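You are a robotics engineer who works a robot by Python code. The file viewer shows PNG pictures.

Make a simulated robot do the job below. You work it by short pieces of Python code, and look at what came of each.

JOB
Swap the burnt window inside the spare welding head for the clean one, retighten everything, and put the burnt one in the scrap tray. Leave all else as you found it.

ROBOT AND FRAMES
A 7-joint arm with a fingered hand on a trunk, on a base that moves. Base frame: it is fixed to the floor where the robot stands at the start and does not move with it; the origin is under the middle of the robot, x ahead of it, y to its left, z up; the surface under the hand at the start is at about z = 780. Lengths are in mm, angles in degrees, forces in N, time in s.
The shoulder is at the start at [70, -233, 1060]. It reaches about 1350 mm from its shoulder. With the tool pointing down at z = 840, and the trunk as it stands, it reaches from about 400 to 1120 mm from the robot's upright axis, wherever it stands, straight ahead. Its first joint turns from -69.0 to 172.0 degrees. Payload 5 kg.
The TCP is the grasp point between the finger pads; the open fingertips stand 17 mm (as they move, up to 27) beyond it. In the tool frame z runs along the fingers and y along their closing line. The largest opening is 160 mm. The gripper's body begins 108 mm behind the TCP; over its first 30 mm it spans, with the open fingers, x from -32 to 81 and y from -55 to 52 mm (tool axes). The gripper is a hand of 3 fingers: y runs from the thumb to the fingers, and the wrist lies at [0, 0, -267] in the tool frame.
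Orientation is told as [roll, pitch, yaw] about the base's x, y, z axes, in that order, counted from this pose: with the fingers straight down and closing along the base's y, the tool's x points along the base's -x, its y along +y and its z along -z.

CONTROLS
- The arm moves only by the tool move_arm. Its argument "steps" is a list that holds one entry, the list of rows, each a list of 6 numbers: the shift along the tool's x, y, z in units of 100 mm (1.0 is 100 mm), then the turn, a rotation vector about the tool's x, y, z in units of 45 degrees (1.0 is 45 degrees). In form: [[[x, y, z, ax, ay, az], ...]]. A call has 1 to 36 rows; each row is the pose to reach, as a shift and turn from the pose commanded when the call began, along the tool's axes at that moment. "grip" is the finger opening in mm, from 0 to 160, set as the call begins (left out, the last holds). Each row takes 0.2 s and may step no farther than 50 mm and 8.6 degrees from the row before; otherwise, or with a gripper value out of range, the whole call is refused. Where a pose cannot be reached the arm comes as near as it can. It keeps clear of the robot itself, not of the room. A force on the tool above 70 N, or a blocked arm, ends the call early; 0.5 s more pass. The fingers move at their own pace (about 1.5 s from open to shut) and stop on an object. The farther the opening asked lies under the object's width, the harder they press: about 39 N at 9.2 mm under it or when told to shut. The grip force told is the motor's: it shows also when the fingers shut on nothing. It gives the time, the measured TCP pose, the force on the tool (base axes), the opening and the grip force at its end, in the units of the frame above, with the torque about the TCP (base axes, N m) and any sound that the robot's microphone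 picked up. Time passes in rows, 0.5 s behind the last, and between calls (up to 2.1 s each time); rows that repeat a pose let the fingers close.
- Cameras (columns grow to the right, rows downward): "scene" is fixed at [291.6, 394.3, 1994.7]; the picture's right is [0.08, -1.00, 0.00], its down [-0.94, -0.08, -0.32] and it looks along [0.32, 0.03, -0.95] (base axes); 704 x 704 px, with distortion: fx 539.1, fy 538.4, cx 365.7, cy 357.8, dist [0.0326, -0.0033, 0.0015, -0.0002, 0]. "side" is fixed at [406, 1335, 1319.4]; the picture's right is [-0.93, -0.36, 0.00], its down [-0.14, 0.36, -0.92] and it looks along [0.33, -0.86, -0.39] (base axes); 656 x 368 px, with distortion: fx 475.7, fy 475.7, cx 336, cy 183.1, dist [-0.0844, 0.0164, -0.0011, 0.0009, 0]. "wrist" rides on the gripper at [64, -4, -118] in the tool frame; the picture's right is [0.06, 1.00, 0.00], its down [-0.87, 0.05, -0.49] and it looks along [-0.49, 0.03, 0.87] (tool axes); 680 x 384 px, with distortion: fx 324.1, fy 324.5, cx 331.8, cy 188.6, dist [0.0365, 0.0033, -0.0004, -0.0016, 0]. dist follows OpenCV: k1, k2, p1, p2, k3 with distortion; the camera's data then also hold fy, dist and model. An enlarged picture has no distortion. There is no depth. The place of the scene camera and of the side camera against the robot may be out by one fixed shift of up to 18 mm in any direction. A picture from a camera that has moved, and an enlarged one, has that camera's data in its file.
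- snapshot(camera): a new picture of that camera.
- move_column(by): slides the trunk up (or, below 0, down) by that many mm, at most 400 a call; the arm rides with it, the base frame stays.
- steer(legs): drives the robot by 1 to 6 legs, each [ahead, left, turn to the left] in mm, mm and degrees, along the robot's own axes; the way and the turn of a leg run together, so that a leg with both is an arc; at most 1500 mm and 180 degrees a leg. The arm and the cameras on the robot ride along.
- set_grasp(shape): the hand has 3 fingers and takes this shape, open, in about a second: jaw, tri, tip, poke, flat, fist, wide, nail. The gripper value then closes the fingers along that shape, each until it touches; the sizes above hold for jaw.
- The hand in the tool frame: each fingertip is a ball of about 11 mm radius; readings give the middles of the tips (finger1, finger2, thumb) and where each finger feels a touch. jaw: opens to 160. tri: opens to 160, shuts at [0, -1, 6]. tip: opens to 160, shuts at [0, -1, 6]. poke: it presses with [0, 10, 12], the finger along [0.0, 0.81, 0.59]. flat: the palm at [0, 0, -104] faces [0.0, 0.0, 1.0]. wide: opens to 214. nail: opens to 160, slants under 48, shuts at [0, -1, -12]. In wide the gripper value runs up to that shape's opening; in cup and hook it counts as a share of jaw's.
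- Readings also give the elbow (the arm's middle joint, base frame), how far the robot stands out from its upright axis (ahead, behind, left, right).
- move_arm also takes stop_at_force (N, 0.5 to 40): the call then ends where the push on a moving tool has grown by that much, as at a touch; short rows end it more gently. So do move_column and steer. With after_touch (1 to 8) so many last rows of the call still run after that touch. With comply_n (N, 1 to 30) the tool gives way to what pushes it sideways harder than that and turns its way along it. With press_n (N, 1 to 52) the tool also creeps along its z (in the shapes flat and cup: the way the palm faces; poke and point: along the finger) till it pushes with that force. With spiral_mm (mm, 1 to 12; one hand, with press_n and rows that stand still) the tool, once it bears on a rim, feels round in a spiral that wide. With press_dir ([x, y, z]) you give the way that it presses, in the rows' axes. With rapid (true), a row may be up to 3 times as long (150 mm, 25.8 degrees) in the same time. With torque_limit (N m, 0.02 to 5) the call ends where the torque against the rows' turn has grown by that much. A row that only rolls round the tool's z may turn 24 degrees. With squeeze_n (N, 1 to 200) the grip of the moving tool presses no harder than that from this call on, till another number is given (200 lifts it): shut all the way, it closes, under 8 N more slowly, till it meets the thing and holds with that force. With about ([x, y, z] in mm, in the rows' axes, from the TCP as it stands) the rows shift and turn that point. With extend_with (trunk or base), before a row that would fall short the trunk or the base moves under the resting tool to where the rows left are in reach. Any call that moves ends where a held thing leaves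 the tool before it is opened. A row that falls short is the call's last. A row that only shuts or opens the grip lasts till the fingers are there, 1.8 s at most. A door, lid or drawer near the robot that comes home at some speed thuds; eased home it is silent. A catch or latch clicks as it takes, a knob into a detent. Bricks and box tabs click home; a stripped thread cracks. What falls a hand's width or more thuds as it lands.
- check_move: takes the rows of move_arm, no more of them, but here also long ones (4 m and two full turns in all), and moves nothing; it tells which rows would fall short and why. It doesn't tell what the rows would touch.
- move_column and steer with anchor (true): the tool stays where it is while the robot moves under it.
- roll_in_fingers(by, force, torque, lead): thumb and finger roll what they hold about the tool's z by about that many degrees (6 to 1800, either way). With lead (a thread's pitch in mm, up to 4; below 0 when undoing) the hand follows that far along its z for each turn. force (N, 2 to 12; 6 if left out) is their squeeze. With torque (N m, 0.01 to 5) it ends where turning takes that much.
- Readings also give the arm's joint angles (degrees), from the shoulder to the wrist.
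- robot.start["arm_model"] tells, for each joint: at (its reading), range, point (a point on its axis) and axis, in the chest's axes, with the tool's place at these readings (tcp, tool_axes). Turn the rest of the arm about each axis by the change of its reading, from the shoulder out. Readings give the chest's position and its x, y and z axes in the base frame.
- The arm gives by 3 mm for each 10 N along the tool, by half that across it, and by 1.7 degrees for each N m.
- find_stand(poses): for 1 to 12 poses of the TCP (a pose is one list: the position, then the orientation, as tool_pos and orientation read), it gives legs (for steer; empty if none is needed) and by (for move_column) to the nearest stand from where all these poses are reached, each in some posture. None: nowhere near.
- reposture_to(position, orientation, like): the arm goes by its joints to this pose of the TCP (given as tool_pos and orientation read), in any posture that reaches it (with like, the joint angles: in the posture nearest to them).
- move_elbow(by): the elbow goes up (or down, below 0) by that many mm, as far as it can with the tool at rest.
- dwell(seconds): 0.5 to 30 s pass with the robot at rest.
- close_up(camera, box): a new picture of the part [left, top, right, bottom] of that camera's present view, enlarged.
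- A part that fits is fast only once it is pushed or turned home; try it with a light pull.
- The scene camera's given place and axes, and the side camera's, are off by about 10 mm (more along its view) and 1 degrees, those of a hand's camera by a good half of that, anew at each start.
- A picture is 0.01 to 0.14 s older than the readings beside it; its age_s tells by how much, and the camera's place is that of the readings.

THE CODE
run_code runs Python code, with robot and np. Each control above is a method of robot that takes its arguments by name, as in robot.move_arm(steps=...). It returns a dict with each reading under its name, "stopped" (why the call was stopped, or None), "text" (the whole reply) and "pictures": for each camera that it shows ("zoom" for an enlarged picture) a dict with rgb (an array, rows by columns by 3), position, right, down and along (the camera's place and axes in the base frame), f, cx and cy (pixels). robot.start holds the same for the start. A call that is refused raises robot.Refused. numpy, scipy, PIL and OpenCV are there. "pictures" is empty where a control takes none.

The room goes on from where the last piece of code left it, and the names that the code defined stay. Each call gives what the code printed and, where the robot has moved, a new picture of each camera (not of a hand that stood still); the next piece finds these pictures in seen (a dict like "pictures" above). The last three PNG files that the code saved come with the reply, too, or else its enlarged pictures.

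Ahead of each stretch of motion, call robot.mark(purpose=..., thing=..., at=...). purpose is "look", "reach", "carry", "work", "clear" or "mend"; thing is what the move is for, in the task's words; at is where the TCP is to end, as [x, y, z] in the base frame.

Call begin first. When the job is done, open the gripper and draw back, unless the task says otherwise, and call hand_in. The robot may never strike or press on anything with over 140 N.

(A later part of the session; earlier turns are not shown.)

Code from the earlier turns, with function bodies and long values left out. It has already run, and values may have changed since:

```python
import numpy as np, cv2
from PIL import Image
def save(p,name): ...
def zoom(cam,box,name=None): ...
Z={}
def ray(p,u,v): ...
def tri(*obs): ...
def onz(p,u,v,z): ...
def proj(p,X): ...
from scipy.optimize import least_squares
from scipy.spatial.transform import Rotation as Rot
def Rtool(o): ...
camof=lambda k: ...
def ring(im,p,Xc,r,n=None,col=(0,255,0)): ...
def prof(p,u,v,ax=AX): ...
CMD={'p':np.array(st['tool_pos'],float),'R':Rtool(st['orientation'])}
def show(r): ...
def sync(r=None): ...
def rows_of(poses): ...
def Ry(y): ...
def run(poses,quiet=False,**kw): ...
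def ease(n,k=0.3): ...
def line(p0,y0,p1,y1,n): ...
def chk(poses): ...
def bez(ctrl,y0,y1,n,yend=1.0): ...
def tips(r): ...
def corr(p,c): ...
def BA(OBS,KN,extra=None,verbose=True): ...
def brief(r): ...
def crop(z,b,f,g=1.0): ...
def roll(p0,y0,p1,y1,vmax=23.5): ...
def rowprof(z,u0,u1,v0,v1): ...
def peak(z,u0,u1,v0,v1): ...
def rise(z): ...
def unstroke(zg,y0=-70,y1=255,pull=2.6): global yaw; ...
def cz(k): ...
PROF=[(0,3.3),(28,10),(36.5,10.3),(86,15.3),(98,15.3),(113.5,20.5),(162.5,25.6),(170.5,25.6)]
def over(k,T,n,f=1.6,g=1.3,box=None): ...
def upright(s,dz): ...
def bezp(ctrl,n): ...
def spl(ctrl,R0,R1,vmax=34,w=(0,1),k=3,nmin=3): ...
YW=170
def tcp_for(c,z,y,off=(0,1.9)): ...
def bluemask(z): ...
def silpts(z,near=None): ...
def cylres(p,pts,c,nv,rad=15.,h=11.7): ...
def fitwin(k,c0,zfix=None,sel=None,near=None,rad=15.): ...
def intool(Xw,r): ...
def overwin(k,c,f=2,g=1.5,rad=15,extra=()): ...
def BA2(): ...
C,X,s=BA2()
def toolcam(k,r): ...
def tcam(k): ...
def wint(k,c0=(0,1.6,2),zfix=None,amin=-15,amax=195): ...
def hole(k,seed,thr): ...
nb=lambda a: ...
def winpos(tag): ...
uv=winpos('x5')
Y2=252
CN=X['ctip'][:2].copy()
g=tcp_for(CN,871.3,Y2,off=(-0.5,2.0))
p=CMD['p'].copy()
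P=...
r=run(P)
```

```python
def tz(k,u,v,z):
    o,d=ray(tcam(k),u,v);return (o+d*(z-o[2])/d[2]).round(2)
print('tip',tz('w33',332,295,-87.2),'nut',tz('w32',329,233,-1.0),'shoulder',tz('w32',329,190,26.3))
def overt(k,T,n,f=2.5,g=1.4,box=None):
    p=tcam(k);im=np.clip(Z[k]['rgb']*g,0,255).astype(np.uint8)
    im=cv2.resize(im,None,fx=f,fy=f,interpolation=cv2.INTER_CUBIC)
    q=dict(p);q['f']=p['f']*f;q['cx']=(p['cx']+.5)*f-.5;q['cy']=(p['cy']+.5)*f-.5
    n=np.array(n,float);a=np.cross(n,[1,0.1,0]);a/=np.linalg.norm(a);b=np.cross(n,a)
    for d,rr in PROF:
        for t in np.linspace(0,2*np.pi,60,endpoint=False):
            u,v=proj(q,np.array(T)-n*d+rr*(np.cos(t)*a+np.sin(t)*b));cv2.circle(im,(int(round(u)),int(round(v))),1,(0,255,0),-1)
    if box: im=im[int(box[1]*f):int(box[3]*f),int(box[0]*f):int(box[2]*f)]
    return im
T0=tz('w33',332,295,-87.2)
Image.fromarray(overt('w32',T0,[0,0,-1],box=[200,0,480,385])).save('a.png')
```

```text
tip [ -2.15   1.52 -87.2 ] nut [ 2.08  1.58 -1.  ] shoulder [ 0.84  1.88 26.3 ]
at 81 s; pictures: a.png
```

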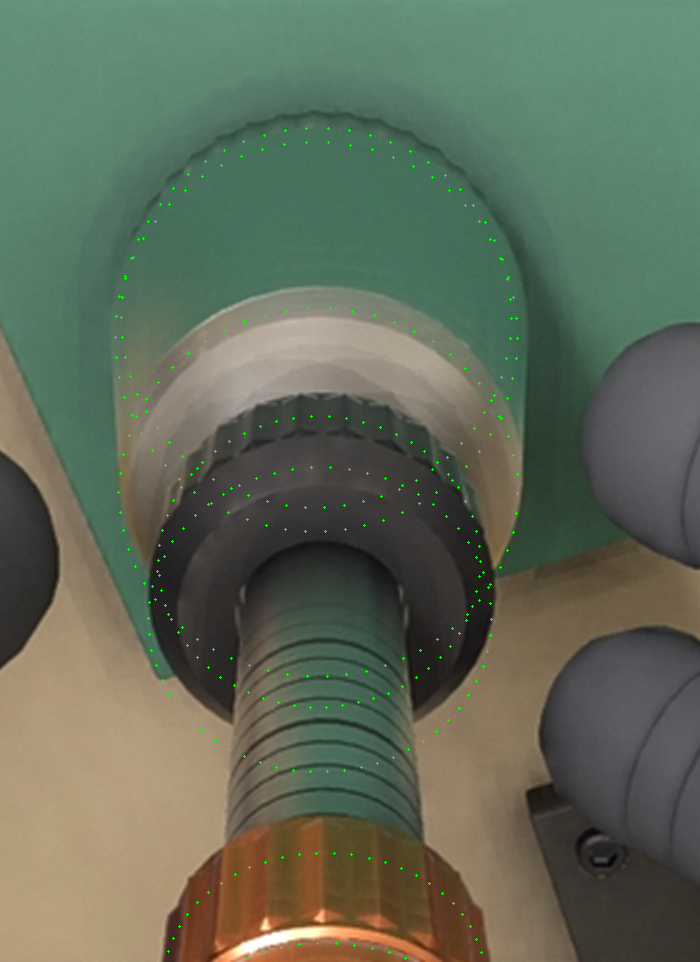

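```python
g=CMD['p']+Ry(Y2)@np.array([0.8,0,1.0])
robot.mark(purpose='work',thing='cone of the spare welding head',at=list(g))
r=run([(g,Ry(Y2))]*5,grip=0,squeeze_n=18);R13=r
Z['w34']=zoom('wrist',[180,60,500,240],'a.png')
Z['w35']=zoom('wrist',[180,200,500,384],'b.png')
Z['s29']=zoom('side',[375,110,485,205],'c.png')
```

```text
{'t': 82.9, 'stopped': None, 'tool_pos': [569.2, 154.7, 870.5], 'orientation': [0.0, -0.3, -108.3], 'force': [0.7, -0.2, -0.1], 'torque': [-0.01, -0.03, 0.02], 'opening': 22.6, 'grasp_force': 8.2, 'fingertips': [[15.3, 19.5, 6.1], [-15.0, 22.2, 6.7], [-0.1, -25.0, 5.1]], 'joint angles': [136.2, 1.3, -119.4, 114.9, -46.0, 31.1, -138.2]}
   mean force: [-0.05, 0.07, 0.12] | touch: [[9.4, 12.7, 6.0], [-10.1, 12.6, 6.1], [-1.8, -13.3, 5.1]] | joints allow a turn about the tool's z of: [310.0, -40.0]
at 83 s; pictures: scene, wrist, side, a.png, b.png, c.png
```

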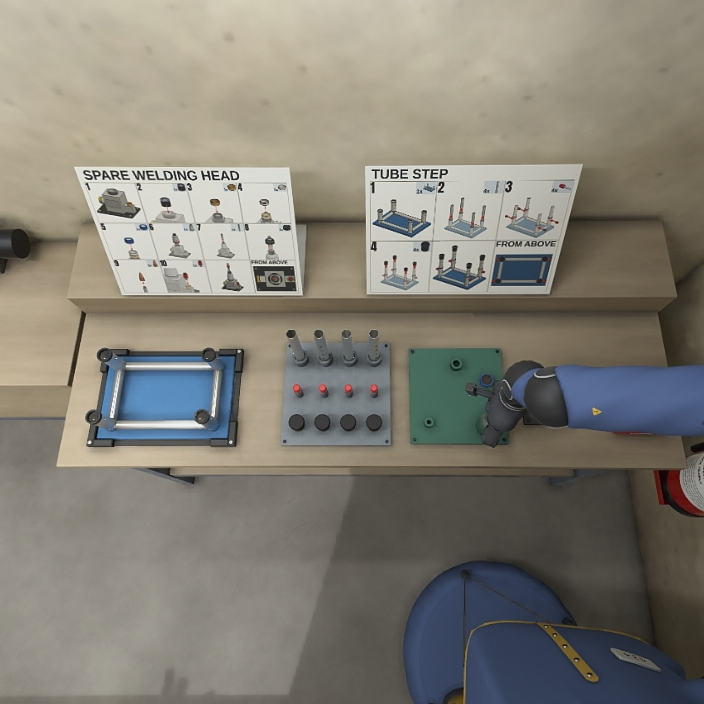

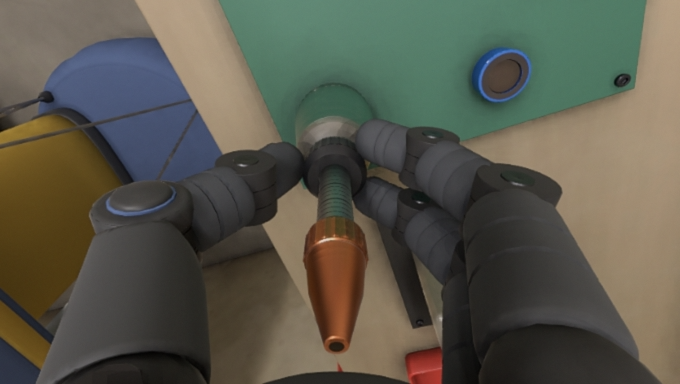

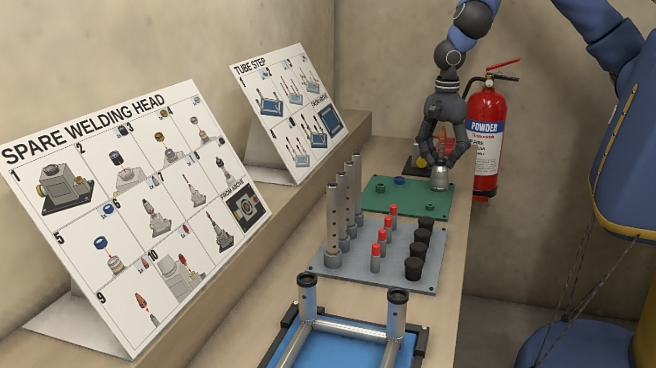

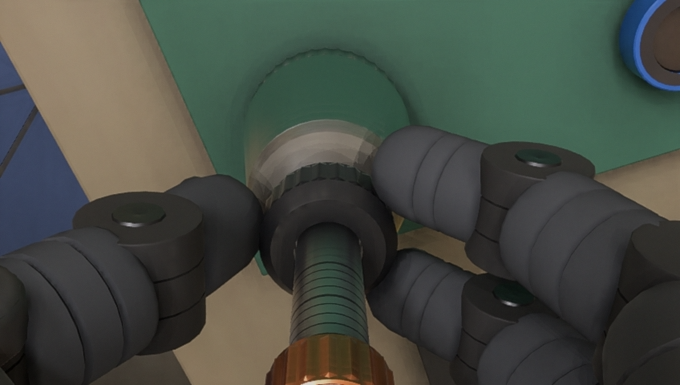

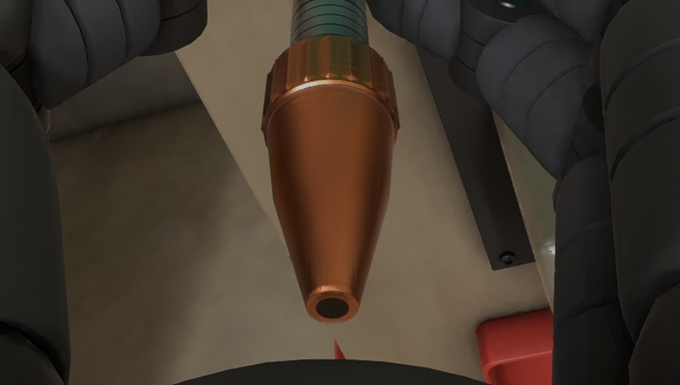

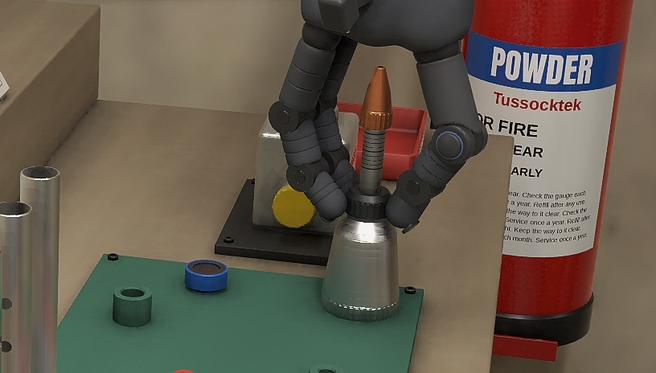

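```python
AX=X['tip'][:2].copy();print(AX)
p=CMD['p'].copy();offc=p-np.array([*CN,788.]);print(offc)
g=np.array([*AX,936.])+offc
P=[(p+[0,0,1],Ry(Y2)),(p+[0,0,6],Ry(Y2))]+spl([p+[0,0,6],p+[0,0,70],p+[8,-12,150],[615,70,1040],[*g[:2],1036],g],Ry(Y2),Ry(Y2),vmax=28)
print(np.round([q[0]-offc for q in P]));chk(P)
robot.mark(purpose='carry',thing='cone of the spare welding head',at=list(np.array([*AX,871.])+offc))
r=run(P);R14=r
Z['w36']=zoom('wrist',[180,60,500,240],'a.png')
Z['w37']=zoom('wrist',[180,200,500,384],'b.png')
Z['s30']=zoom('side',[370,100,480,162],'c.png')
Z['s31']=zoom('side',[370,45,480,107])
Z['c11']=zoom('scene',[520,340,630,440])
```

```text
[642.42864392  -1.11779201]
[-1.50039094  1.85440746 82.3       ]
[[571. 153. 789.]
 [571. 153. 794.]
 [571. 153. 803.]
 [572. 153. 820.]
 [572. 151. 847.]
 [574. 148. 873.]
 [578. 142. 899.]
 [584. 131. 923.]
 [594. 113. 940.]
 [605.  90. 949.]
 [616.  66. 953.]
 [626.  41. 954.]
 [636.  16. 951.]
 [641.   2. 944.]
 [642.  -1. 936.]]
every row is in reach
fingertips at the last pose, as now bent (base frame): [[664.0, 9.0, 1012.0], [657.0, -21.0, 1011.0], [617.0, 8.0, 1013.0]]
{'t': 86.4, 'stopped': None, 'tool_pos': [640.7, 0.5, 1017.5], 'orientation': [0.0, -0.2, -108.3], 'force': [1.0, 0.6, -2.9], 'torque': [0.01, 0.0, -0.03], 'opening': 21.3, 'grasp_force': 18.1, 'fingertips': [[14.6, 18.9, 4.5], [-15.4, 19.8, 6.1], [-0.3, -21.7, 3.9]], 'joint angles': [148.5, 14.3, -127.8, 112.0, -50.6, 44.9, -157.4]}
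   touch: [[9.4, 13.5, 5.3], [-10.3, 14.4, 5.9], [-1.5, -13.0, 4.6]] | joints allow a turn about the tool's z of: [330.0, -20.0]
at 86 s; pictures: scene, wrist, side, a.png, b.png, c.png
```

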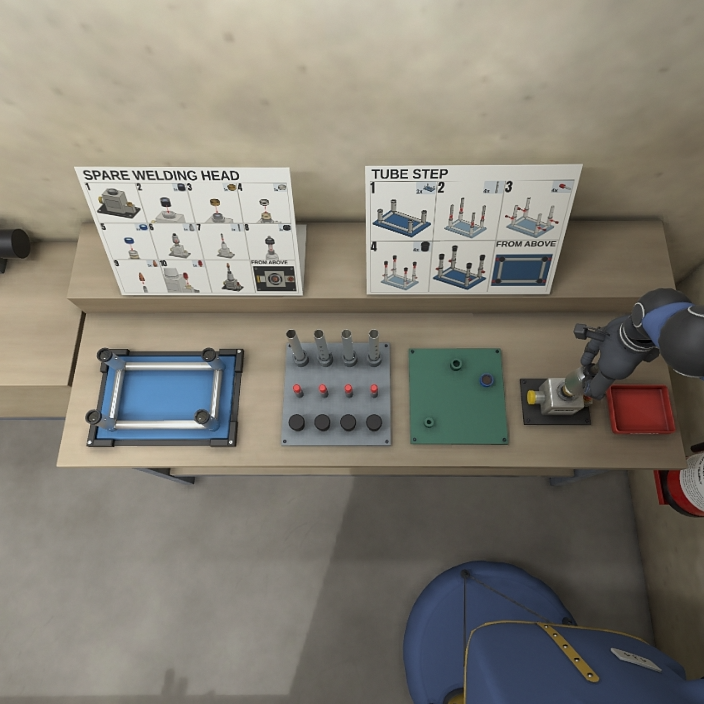

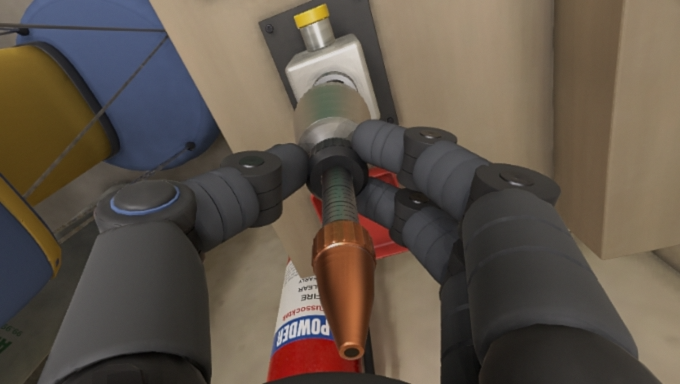

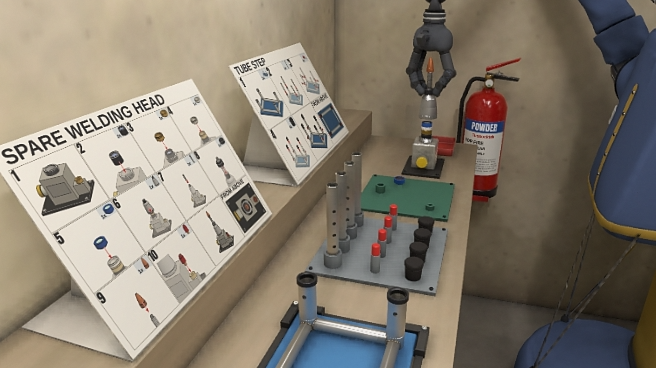

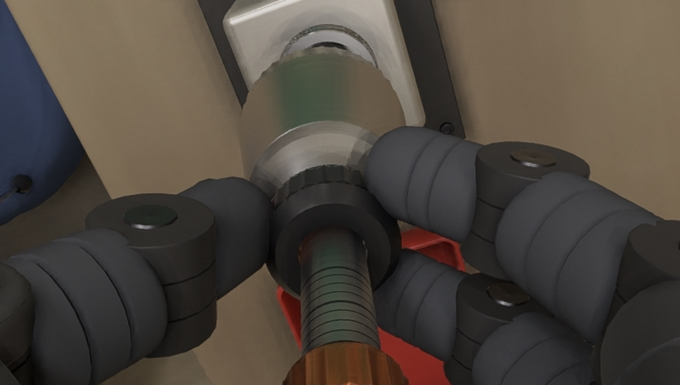

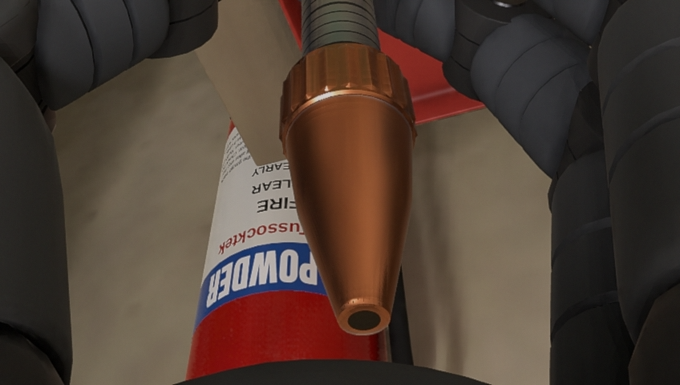

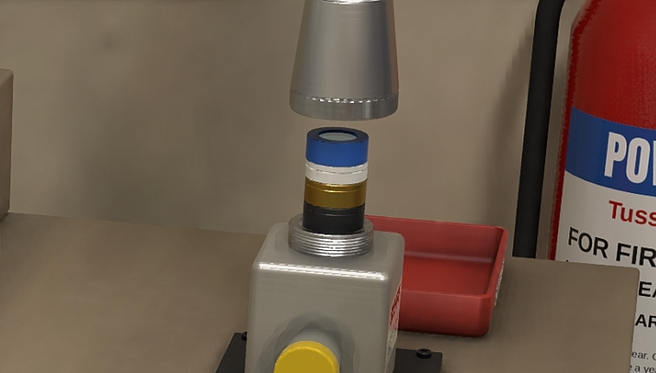

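```python
Image.fromarray(crop(Z['s31'],[280,40,440,373],3,1.2)).save('a.png')
Image.fromarray(crop(Z['c11'],[230,190,480,440],4,1.3)).save('b.png')
Image.fromarray(crop(Z['s30'],[270,60,420,180],7,1.3)).save('c.png')
```

```text
at 86 s; pictures: a.png, b.png, c.png
```

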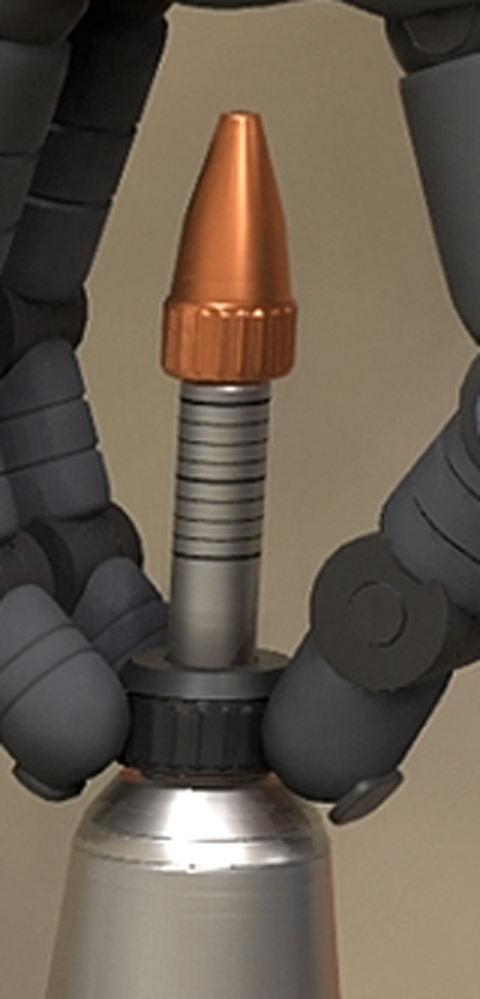

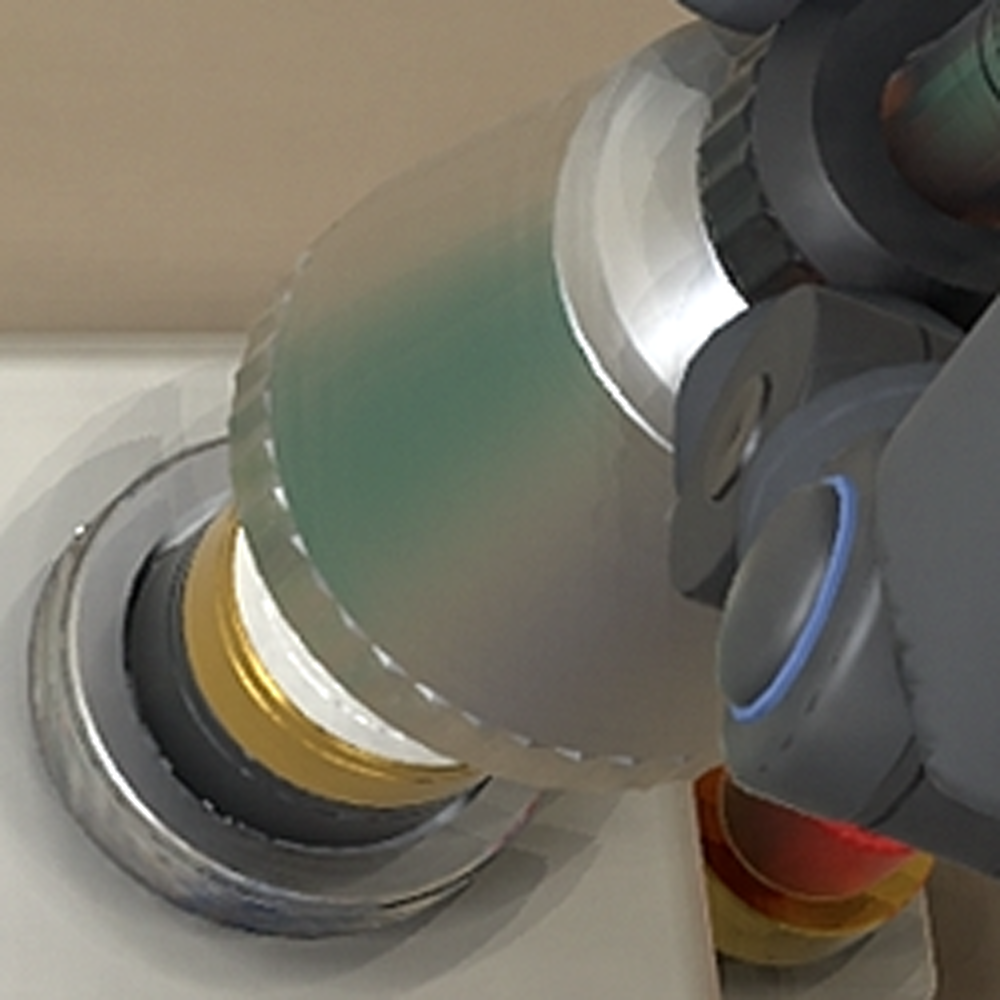

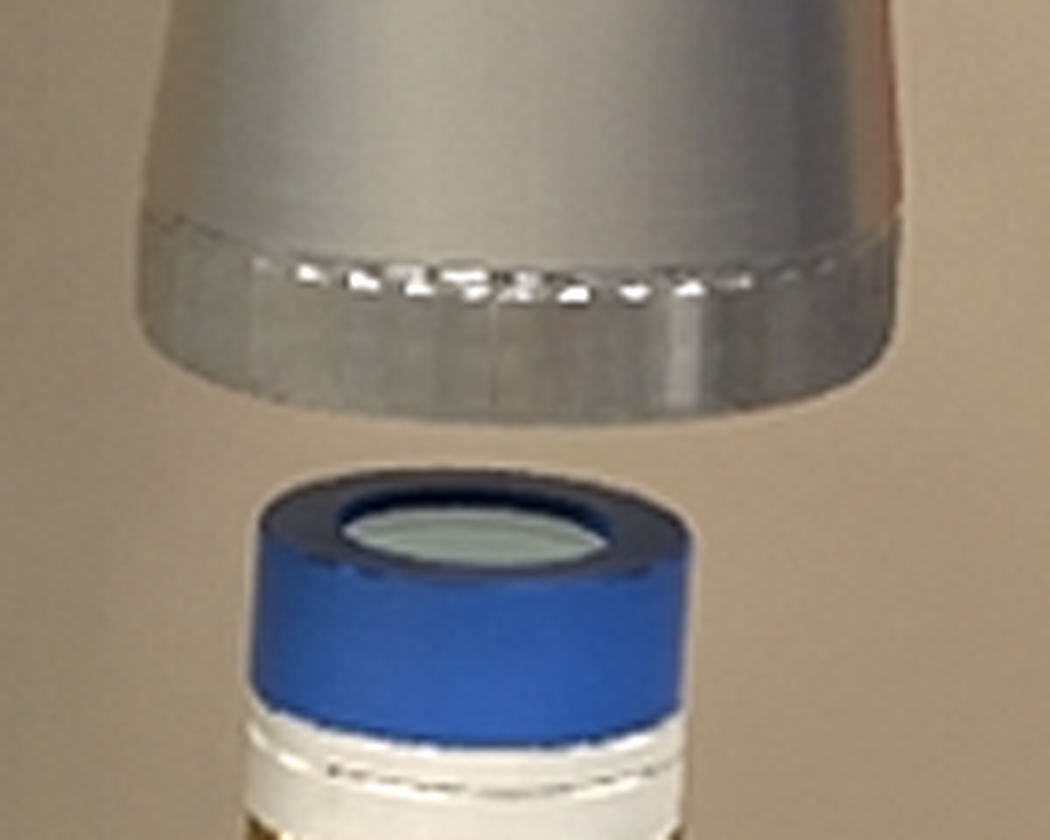

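```python
def cp(pts,o,f): return np.array([(o[0]+(u+.5)/f-.5,o[1]+(v+.5)/f-.5) for u,v in pts])
def ringdist(p,pts,c,n,rr):
    a=np.cross(n,[1,.1,0]);a/=np.linalg.norm(a);b=np.cross(n,a);t=np.linspace(0,2*np.pi,1441)
    Q=c+rr*(np.cos(t)[:,None]*a+np.sin(t)[:,None]*b)-p['position']
    uv=np.c_[p['cx']+p['f']*(Q@p['right'])/(Q@p['along']),p['cy']+p['f']*(Q@p['down'])/(Q@p['along'])].astype(np.float32)
    return [cv2.pointPolygonTest(uv[:-1].reshape(-1,1,2),(float(u),float(v)),True) for u,v in pts]
def fitcone(rings,tipobs,B0):
    D0=np.array([[170.3,25.8],[162.5,25.6],[114.3,20.5]])
    def unpack(x):
        n=np.array([x[3]/100,x[4]/100,1]);n/=np.linalg.norm(n);return B0+x[:3],n,D0+x[5:11].reshape(3,2)
    def res(x):
        x=x-10;Bb,n,D=unpack(x);T=Bb+170.5*n;r=[]
        for k,i,pts in rings: r+=list(np.array(ringdist(cz(k),pts,T-n*D[i,0],n,D[i,1]))/0.7)
        for k,u,v,sg in tipobs: r+=list((proj(cz(k),T)-[u,v])/sg)
        return np.r_[r,x[5:11]/np.tile([.6,.3],3)]
    s=least_squares(res,np.ones(11)*10,diff_step=3e-3);Bb,n,D=unpack(s.x-10)
    sd=np.sqrt(np.diag(np.linalg.inv(s.jac.T@s.jac)))
    print('base',Bb.round(2),'n',n.round(4),'tilt',np.degrees(np.arccos(n[2])).round(2),'tip',(Bb+170.5*n).round(1),'cost',round(s.cost,1),'sd',sd[:5].round(2));print(D.round(1).tolist());return Bb,n
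rings=[('c11',0,cp([(230,430),(238,520),(262,575),(320,665),(400,735),(490,778),(560,789)],(230,190),4)),
 ('s30',0,cp([(140,320),(250,395),(400,420),(520,424),(700,414),(850,372),(895,325)],(270,60),7)),
 ('c11',1,cp([(268,445),(279,495),(300,543),(347,617),(385,657),(428,693),(470,718),(570,754),(622,762)],(230,190),4)),
 ('s30',1,cp([(310,274),(365,281),(470,288),(573,292),(636,292),(690,288)],(270,60),7)),
 ('c11',2,cp([(583,115),(555,200),(556,275),(590,365),(640,425),(670,448)],(230,190),4)),
 ('s31',2,cp([(76,845),(130,864),(200,871),(280,868),(328,852)],(280,40),3))]
Bb,n=fitcone(rings,[('s31',360.0,77.7,0.7),('w37',363,319,10)],np.array([642.4,-1.1,936]))
print(tri((cz('s31'),360,77.7),(cz('w37'),363,319)))
print('tip in tool',tz('w37',363,319,-87.5),'before',tz('w35',332,307,-87.5))
```

```text
base [640.45   0.27 936.52] n [ 0.0263 -0.0152  0.9995] tilt 1.74 tip [ 644.9   -2.3 1106.9] cost 17.1 sd [0.14 0.18 0.26 0.21 0.5 ]
[[169.7, 25.7], [160.7, 25.7], [114.7, 20.3]]
(array([ 645.4,   -5.9, 1105.9]), [0.3, 0.3])
tip in tool [ -5.97   5.47 -87.5 ] before [ -3.93   1.63 -87.5 ]
at 86 s; pictures: none, as the robot has not moved
```

```python
def recenter(Bb,n,target):
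    n=np.array(n,float);n/=np.linalg.norm(n);axv=np.cross(n,[0,0,1]);rv=axv/np.linalg.norm(axv)*np.arccos(n[2])
    p0=CMD['p'].copy();R0_=CMD['R'].copy();d=np.array([target[0]-Bb[0],target[1]-Bb[1],0])
    def f(s,dz):
        Rs=Rot.from_rotvec(rv*s).as_matrix();return (Bb+Rs@(p0-Bb)+d*s+[0,0,dz],Rs@R0_)
    return f
f=recenter(Bb,[0.027,-0.022,1],AX)
P=[f(.4,-1.5),f(.8,-4),f(1,-8)]+[f(1,-d) for d in (13,18,23,28,33,38,43,48,52,54)]
r=run(P,stop_at_force=2.5);R15=r
Z['w38']=zoom('wrist',[180,60,500,240])
Z['w39']=zoom('wrist',[180,200,500,384])
Z['s32']=zoom('side',[370,100,480,162])
Z['s33']=zoom('side',[370,60,480,122])
Z['c12']=zoom('scene',[520,340,630,440])
Image.fromarray(crop(Z['s33'],[280,40,440,373],3,1.2)).save('a.png')
Image.fromarray(crop(Z['c12'],[200,220,450,470],4,1.3)).save('b.png')
Image.fromarray(crop(Z['s32'],[260,160,410,280],7,1.3)).save('c.png')
print(tz('w39',363,319,-87.5))
```

```text
{'t': 89.4, 'stopped': None, 'tool_pos': [639.5, 1.1, 963.7], 'orientation': [1.8, -0.8, -108.2], 'force': [0.3, 0.2, -2.7], 'torque': [0.02, 0.02, -0.02], 'opening': 21.3, 'grasp_force': 18.3, 'fingertips': [[14.6, 18.9, 4.5], [-15.4, 19.8, 6.1], [-0.3, -21.7, 3.9]], 'joint angles': [145.2, 13.5, -128.0, 115.1, -49.8, 38.2, -154.7]}
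   touch: [[8.9, 13.9, 4.9], [-11.1, 13.4, 6.6], [-1.2, -13.5, 3.7]] | joints allow a turn about the tool's z of: [330.0, -20.0]
[ -5.97   5.47 -87.5 ]
at 89 s; pictures: scene, wrist, side, a.png, b.png, c.png
```

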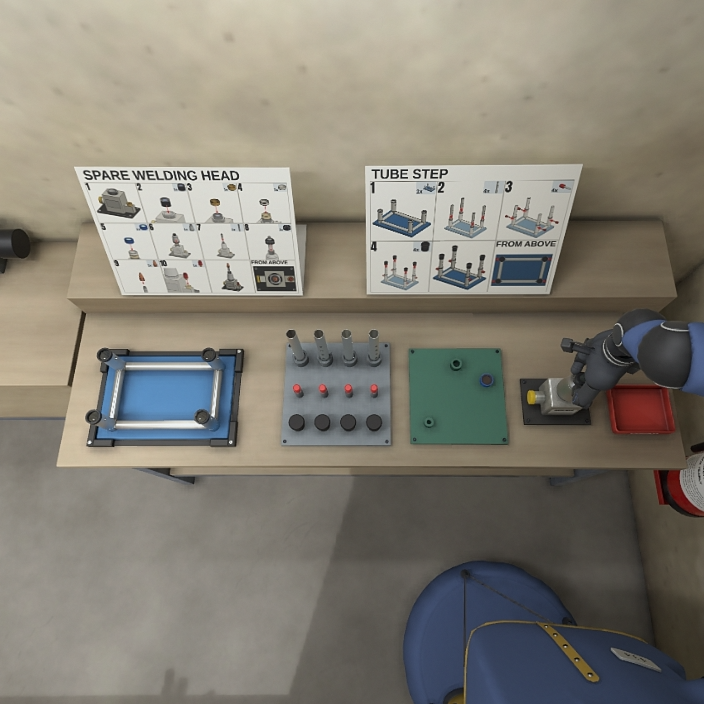

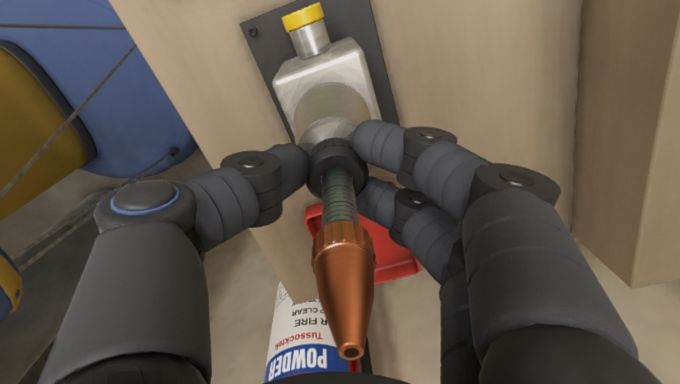

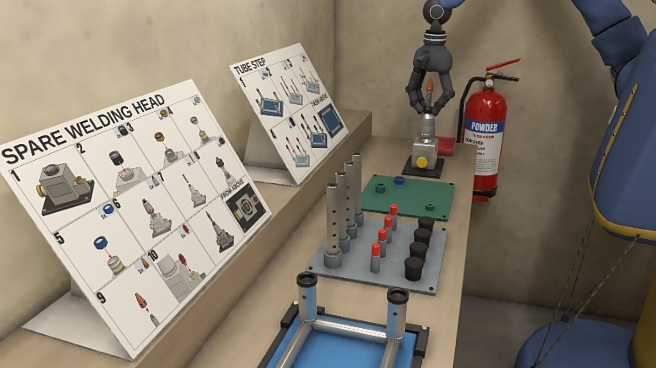

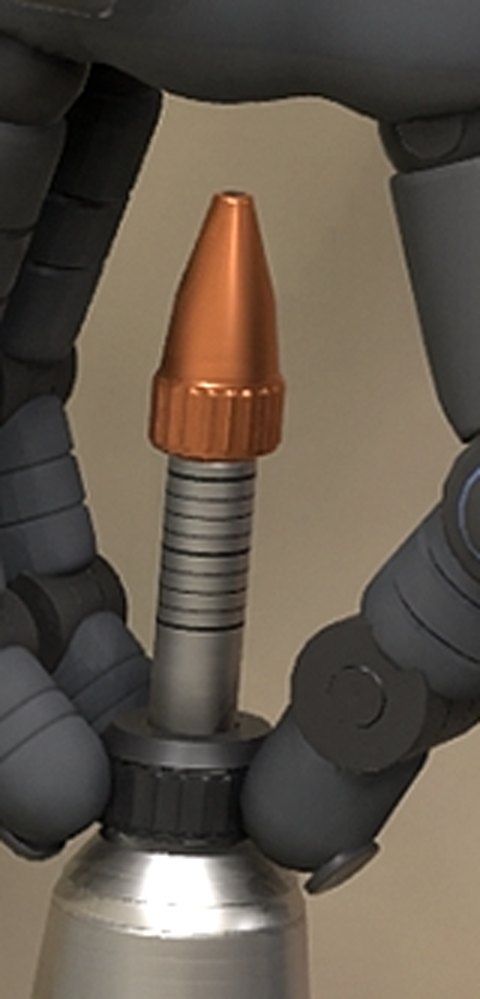

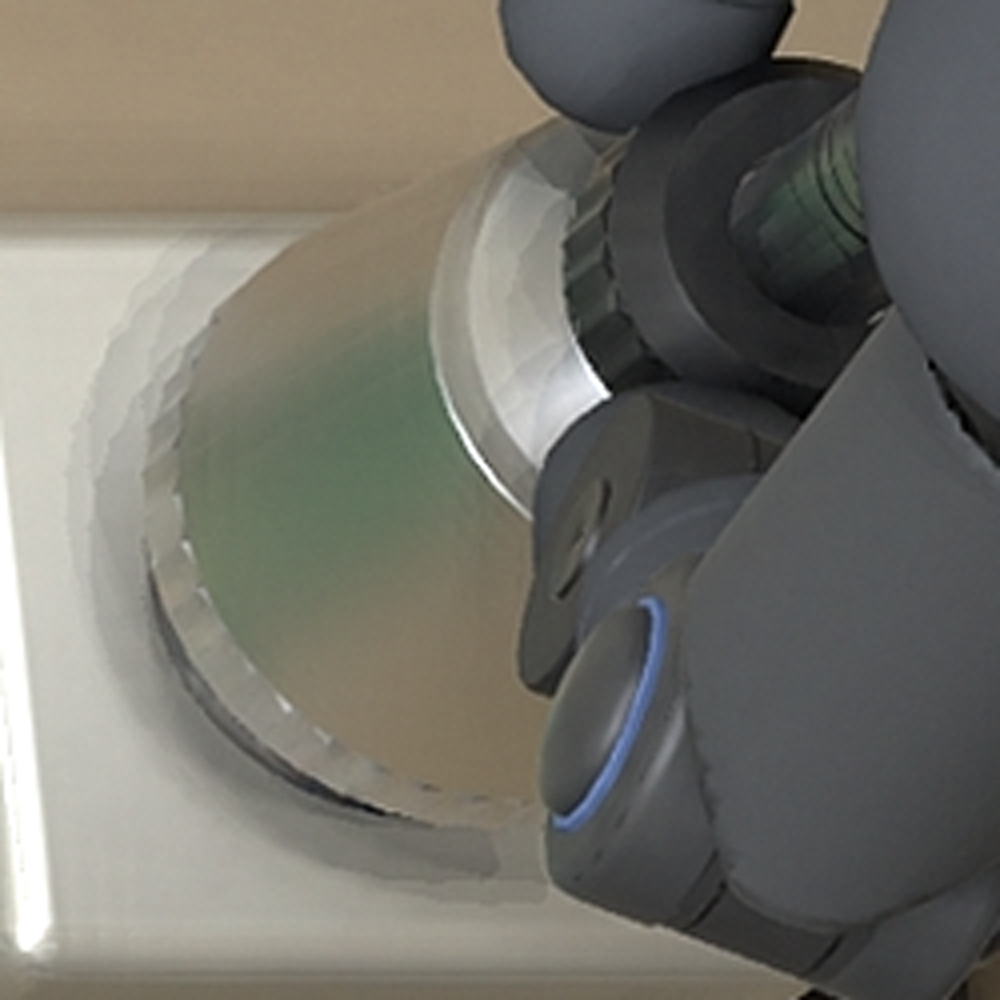

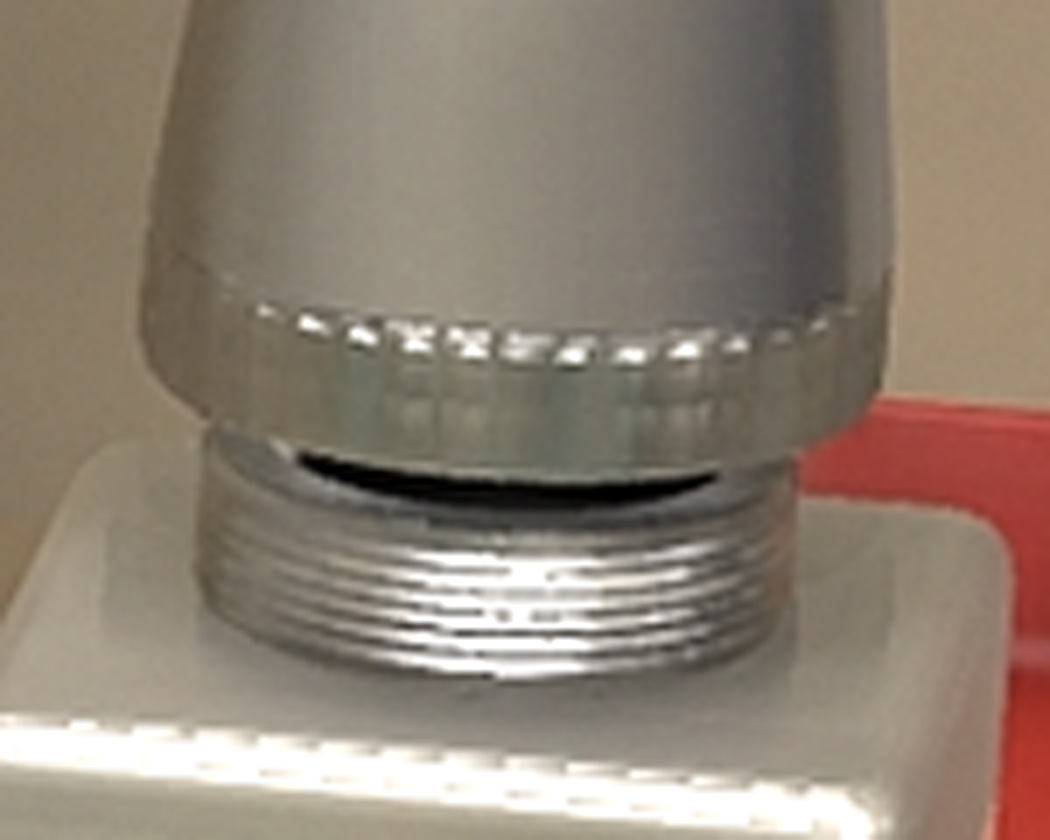

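```python
rings=[('c12',0,cp([(143,490),(150,565),(185,655),(250,730),(330,790),(400,818),(470,827)],(200,220),4)),
 ('s32',0,cp([(145,365),(205,414),(300,450),(420,474),(560,484),(720,474),(830,438),(880,400)],(260,160),7)),
 ('c12',1,cp([(178,500),(188,547),(203,592),(287,706),(328,738),(383,770),(428,788),(480,800)],(200,220),4)),
 ('s32',1,cp([(265,310),(312,324),(362,335),(415,343),(470,348),(572,355),(630,355),(685,352),(738,346)],(260,160),7)),
 ('c12',2,cp([(465,185),(435,265),(432,350),(455,425),(490,480),(530,518)],(200,220),4)),
 ('s33',2,cp([(52,905),(110,932),(180,941),(250,940),(300,922)],(280,40),3))]
tp=cp([(233,195)],(280,40),3)[0]
Bb,n=fitcone(rings,[('s33',*tp,0.7),('w39',363,319,15)],np.array([642.4,-1.1,882]))
print(tri((cz('s33'),*tp),(cz('w39'),363,319)))
# collar centre, same way
pc=cp([(30,670),(38,590),(45,760),(100,850),(190,915),(300,938),(400,922)],(230,190),4)
ps=cp([(197,580),(250,638),(350,668),(500,680),(650,670),(760,635),(793,600)],(260,160),7)
s_=least_squares(lambda x:np.r_[ringdist(cz('c11'),pc,np.array([642.4,-1.1,866])+x[:3]-10,np.array([0,0,1.]),20.5+x[3]-10),ringdist(cz('s32'),ps,np.array([642.4,-1.1,866])+x[:3]-10,np.array([0,0,1.]),20.5+x[3]-10)],np.ones(4)*10,diff_step=3e-3)
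print('collar',np.array([642.4,-1.1,866,20.5])+s_.x-10,s_.fun.round(1))
```

```text
base [642.02  -0.41 882.79] n [ 0.0002 -0.0015  1.    ] tilt 0.09 tip [ 642.1   -0.7 1053.3] cost 11.1 sd [0.15 0.21 0.28 0.23 0.59]
[[169.9, 25.6], [160.8, 25.7], [115.1, 20.4]]
(array([ 642.1,   -0.4, 1052.9]), [0.1, 0.1])
collar [642.43214959  -1.08397738 867.10379813  20.85798253] [ 0.9 -1.1  0.4 -0.2 -0.4  0.4 -0.   0.9 -0.9 -0.8  0.   0.5  0.7 -0.8]
at 89 s; pictures: none, as the robot has not moved
```

```python
p=CMD['p'].copy();Rh=CMD['R'].copy();Pbefore=p.copy()
P=[(p+[.4,-.7,-d],Rh) for d in (2.5,5,7,9,10.5,12,13.5,15)]
r=run(P,stop_at_force=4.5);R16=r
Z['s34']=zoom('side',[370,120,480,182],'a.png');print('rise',(119.3-rise(Z['s34'])[0])*0.515)
Z['w40']=zoom('wrist',[180,200,500,384],'b.png')
Z['s35']=zoom('side',[370,78,480,140],'c.png')
```

```text
{'t': 91.6, 'stopped': "stopped in row 8: the force on the tool changed by as much as was asked; the commanded pose now lies on the row's line, as far along as the tool got", 'tool_pos': [640.9, 0.7, 953.7], 'orientation': [1.8, -0.8, -108.2], 'force': [1.0, 0.5, -1.8], 'torque': [0.02, 0.05, -0.01], 'opening': 20.9, 'grasp_force': 18.0, 'fingertips': [[14.6, 18.9, 4.5], [-15.7, 19.4, 5.7], [-0.1, -23.4, 4.0]], 'joint angles': [144.8, 13.3, -128.7, 115.4, -48.9, 37.3, -154.3]}
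   touch: [[9.2, 13.1, 5.5], [-11.3, 12.6, 6.3], [-0.7, -13.8, 4.7]] | joints allow a turn about the tool's z of: [330.0, -20.0] | stopped in row 8: the force on the tool changed by as much as was asked; the commanded pose now lies on the row's line, as far along as the tool got
rise 4.8459217628125755
at 92 s; pictures: scene, wrist, side, a.png, b.png, c.png
```

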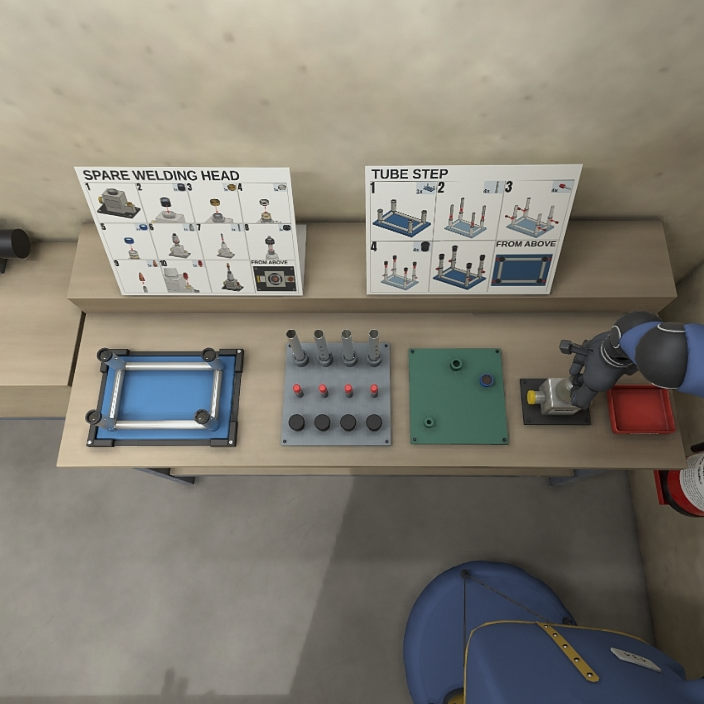

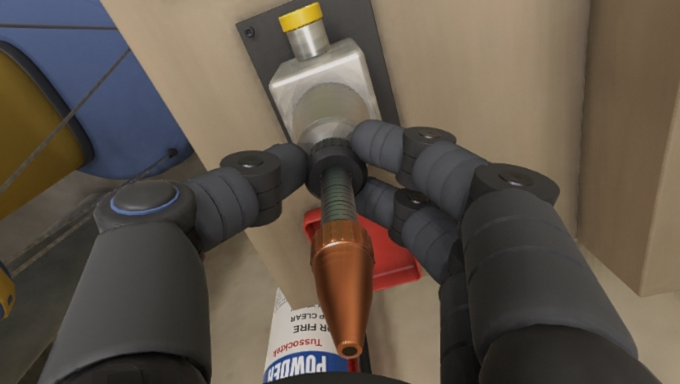

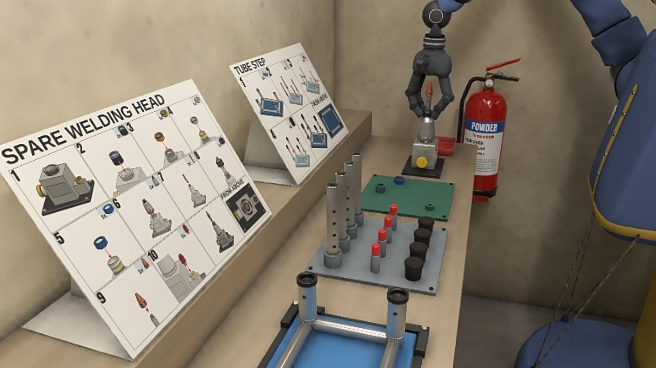

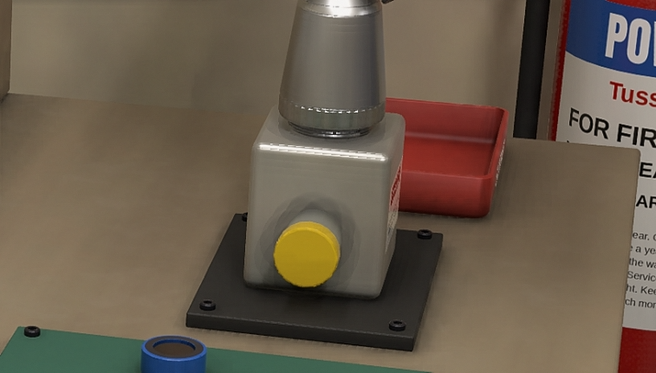

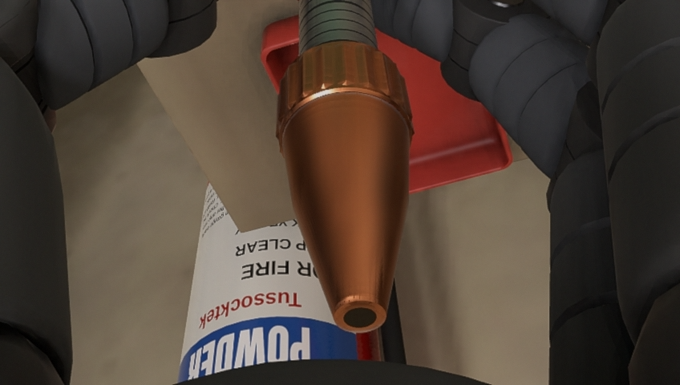

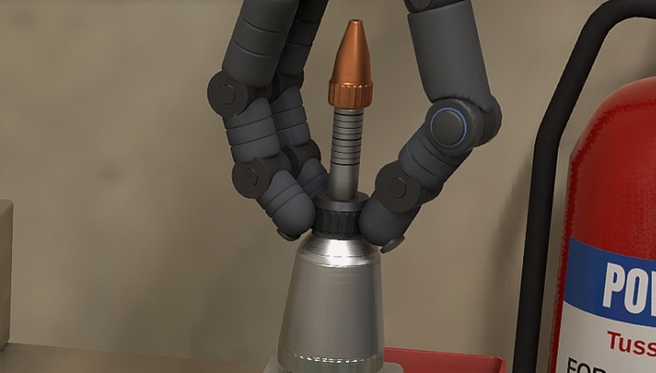

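```python
print(Pbefore)
CMD['R']=Rh;CMD['p']=Pbefore+[.4,-.7,-11.2]
e=np.mean([np.array(R15['tool_pos'])-Pbefore,np.array(R16['tool_pos'])-CMD['p'],np.array(R14['tool_pos'])-g],0);print('err',e)
CMD['p'][:2]+=e[:2]*0.7
print('axis in tool',Rh.T@(np.array([*AX,CMD['p'][2]])-CMD['p']))
def about_axis(angles,dzs):
    p0=CMD['p'].copy();R0_=CMD['R'].copy();c=np.array([*AX,p0[2]]);out=[]
    for a,dz in zip(angles,dzs):
        Rz=Rot.from_euler('z',a,degrees=True).as_matrix();out.append((c+Rz@(p0-c)+[0,0,dz],Rz@R0_))
    return out
ang=-np.r_[0,3,9,np.arange(17,106,8)];dz=-np.minimum(2.0,0.9+0.55*np.arange(len(ang)))+ang*1.5/360
robot.mark(purpose='work',thing='cone of the spare welding head',at=[*AX,950])
r=run(about_axis(ang,dz),torque_limit=0.15);yaw=Y2+ang[-1]
Z['s36']=zoom('side',[370,120,480,182],'a.png');print('rise',(119.3-rise(Z['s36'])[0])*0.515)
Z['s37']=zoom('side',[370,78,480,140],'c.png')
```

```text
[640.70263046   1.14647972 964.25316883]
err [-0.54450463 -0.0098583  -0.23544588]
axis in tool [-0.95309926  2.10356243  0.08030697]
{'t': 95.1, 'stopped': None, 'tool_pos': [644.4, -0.6, 951.3], 'orientation': [1.9, -0.4, 146.8], 'force': [-3.1, -0.1, 2.7], 'torque': [-0.02, -0.01, 0.04], 'opening': 21.2, 'grasp_force': 18.2, 'fingertips': [[15.3, 16.6, 4.7], [-15.7, 19.4, 5.7], [-0.1, -23.4, 4.0]], 'joint angles': [136.3, 17.4, -118.5, 112.4, -63.0, 37.0, -54.9]}
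   touch: [[8.8, 13.3, 4.8], [-10.4, 13.2, 5.6], [-0.2, -14.6, 5.4]] | joints allow a turn about the tool's z of: [230.0, -120.0]
rise 4.391330738054605
at 95 s; pictures: scene, wrist, side, a.png, c.png
```

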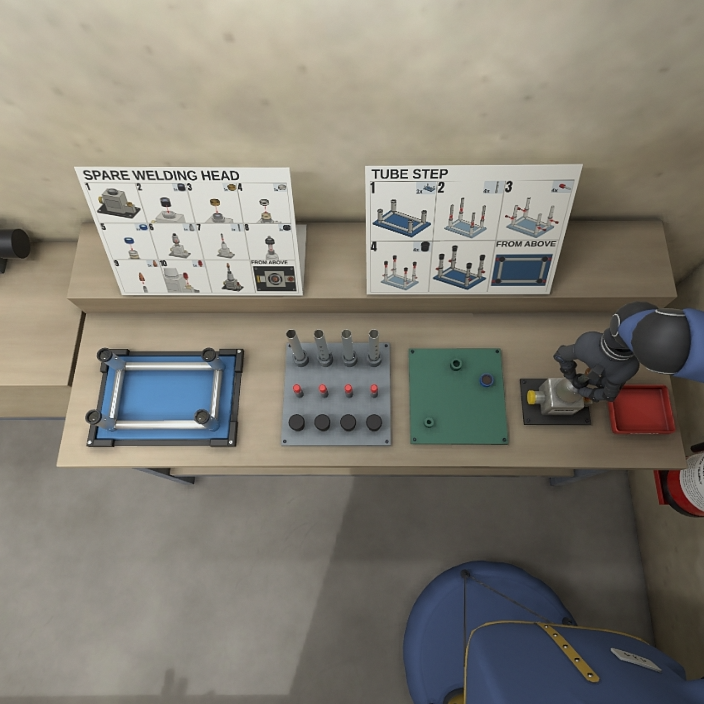

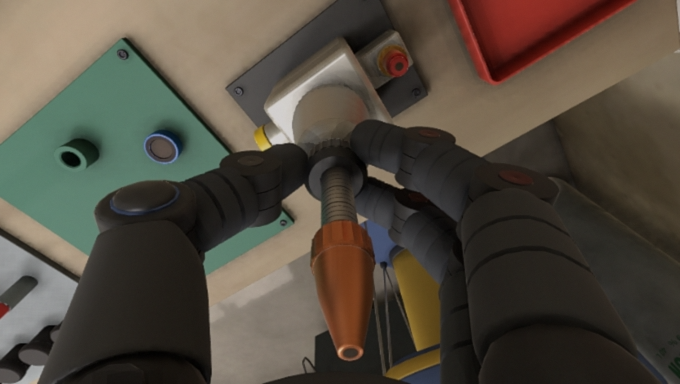

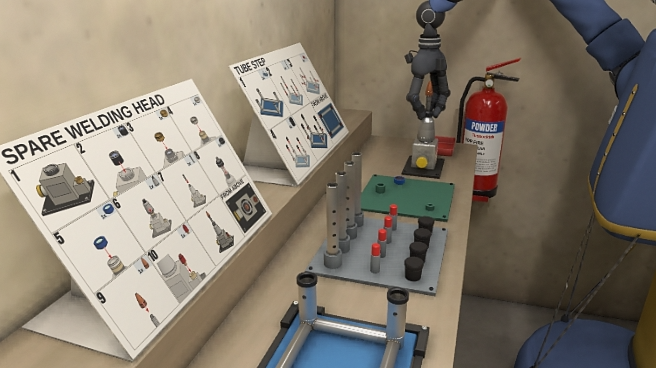

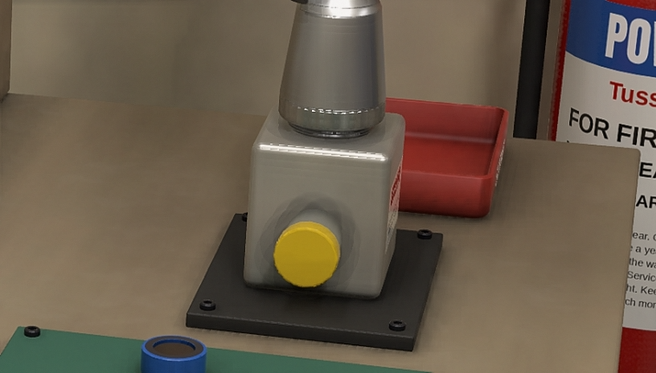

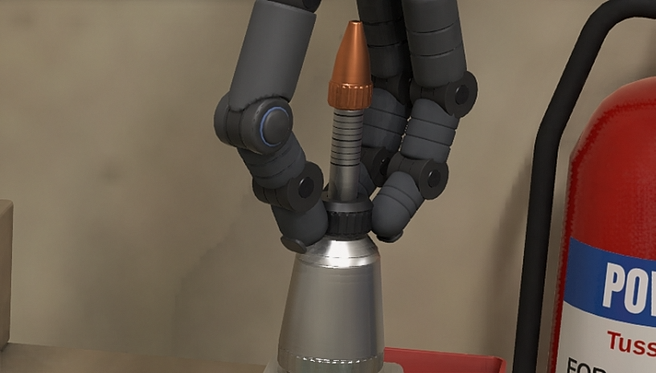

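```python
tot=yaw+70;s=ease(14,k=0.15);ang=-tot*s
P=about_axis(ang,ang*1.5/360+0.5*s)
P=[(q+np.array([-0.5,0,0])*min(1,(i+1)/3),R_) for i,(q,R_) in enumerate(P)]
chk(P)
r=run(P,torque_limit=0.15,rapid=True);yaw=-70
Z['s38']=zoom('side',[370,120,480,182],'a.png');print('rise',(119.3-rise(Z['s38'])[0])*0.515)
```

```text
every row is in reach
fingertips at the last pose, as now bent (base frame): [[651.0, 19.0, 945.0], [663.0, -9.0, 945.0], [618.0, -9.0, 945.0]]
{'t': 98.4, 'stopped': None, 'tool_pos': [640.9, -1.0, 950.8], 'orientation': [1.9, -0.8, -70.5], 'force': [-0.1, 5.4, 2.0], 'torque': [-0.02, 0.03, 0.06], 'opening': 21.6, 'grasp_force': 17.8, 'fingertips': [[15.5, 18.3, 5.5], [-15.7, 19.4, 5.7], [-0.6, -22.0, 4.3]], 'joint angles': [131.2, 21.1, -110.3, 114.9, -69.9, 30.5, 163.1]}
   touch: [[9.1, 12.4, 4.7], [-10.3, 12.9, 5.0], [-1.8, -12.5, 5.7]] | joints allow a turn about the tool's z of: [10.0, -340.0]
rise 3.0702704015074644
at 98 s; pictures: scene, wrist, side, a.png
```

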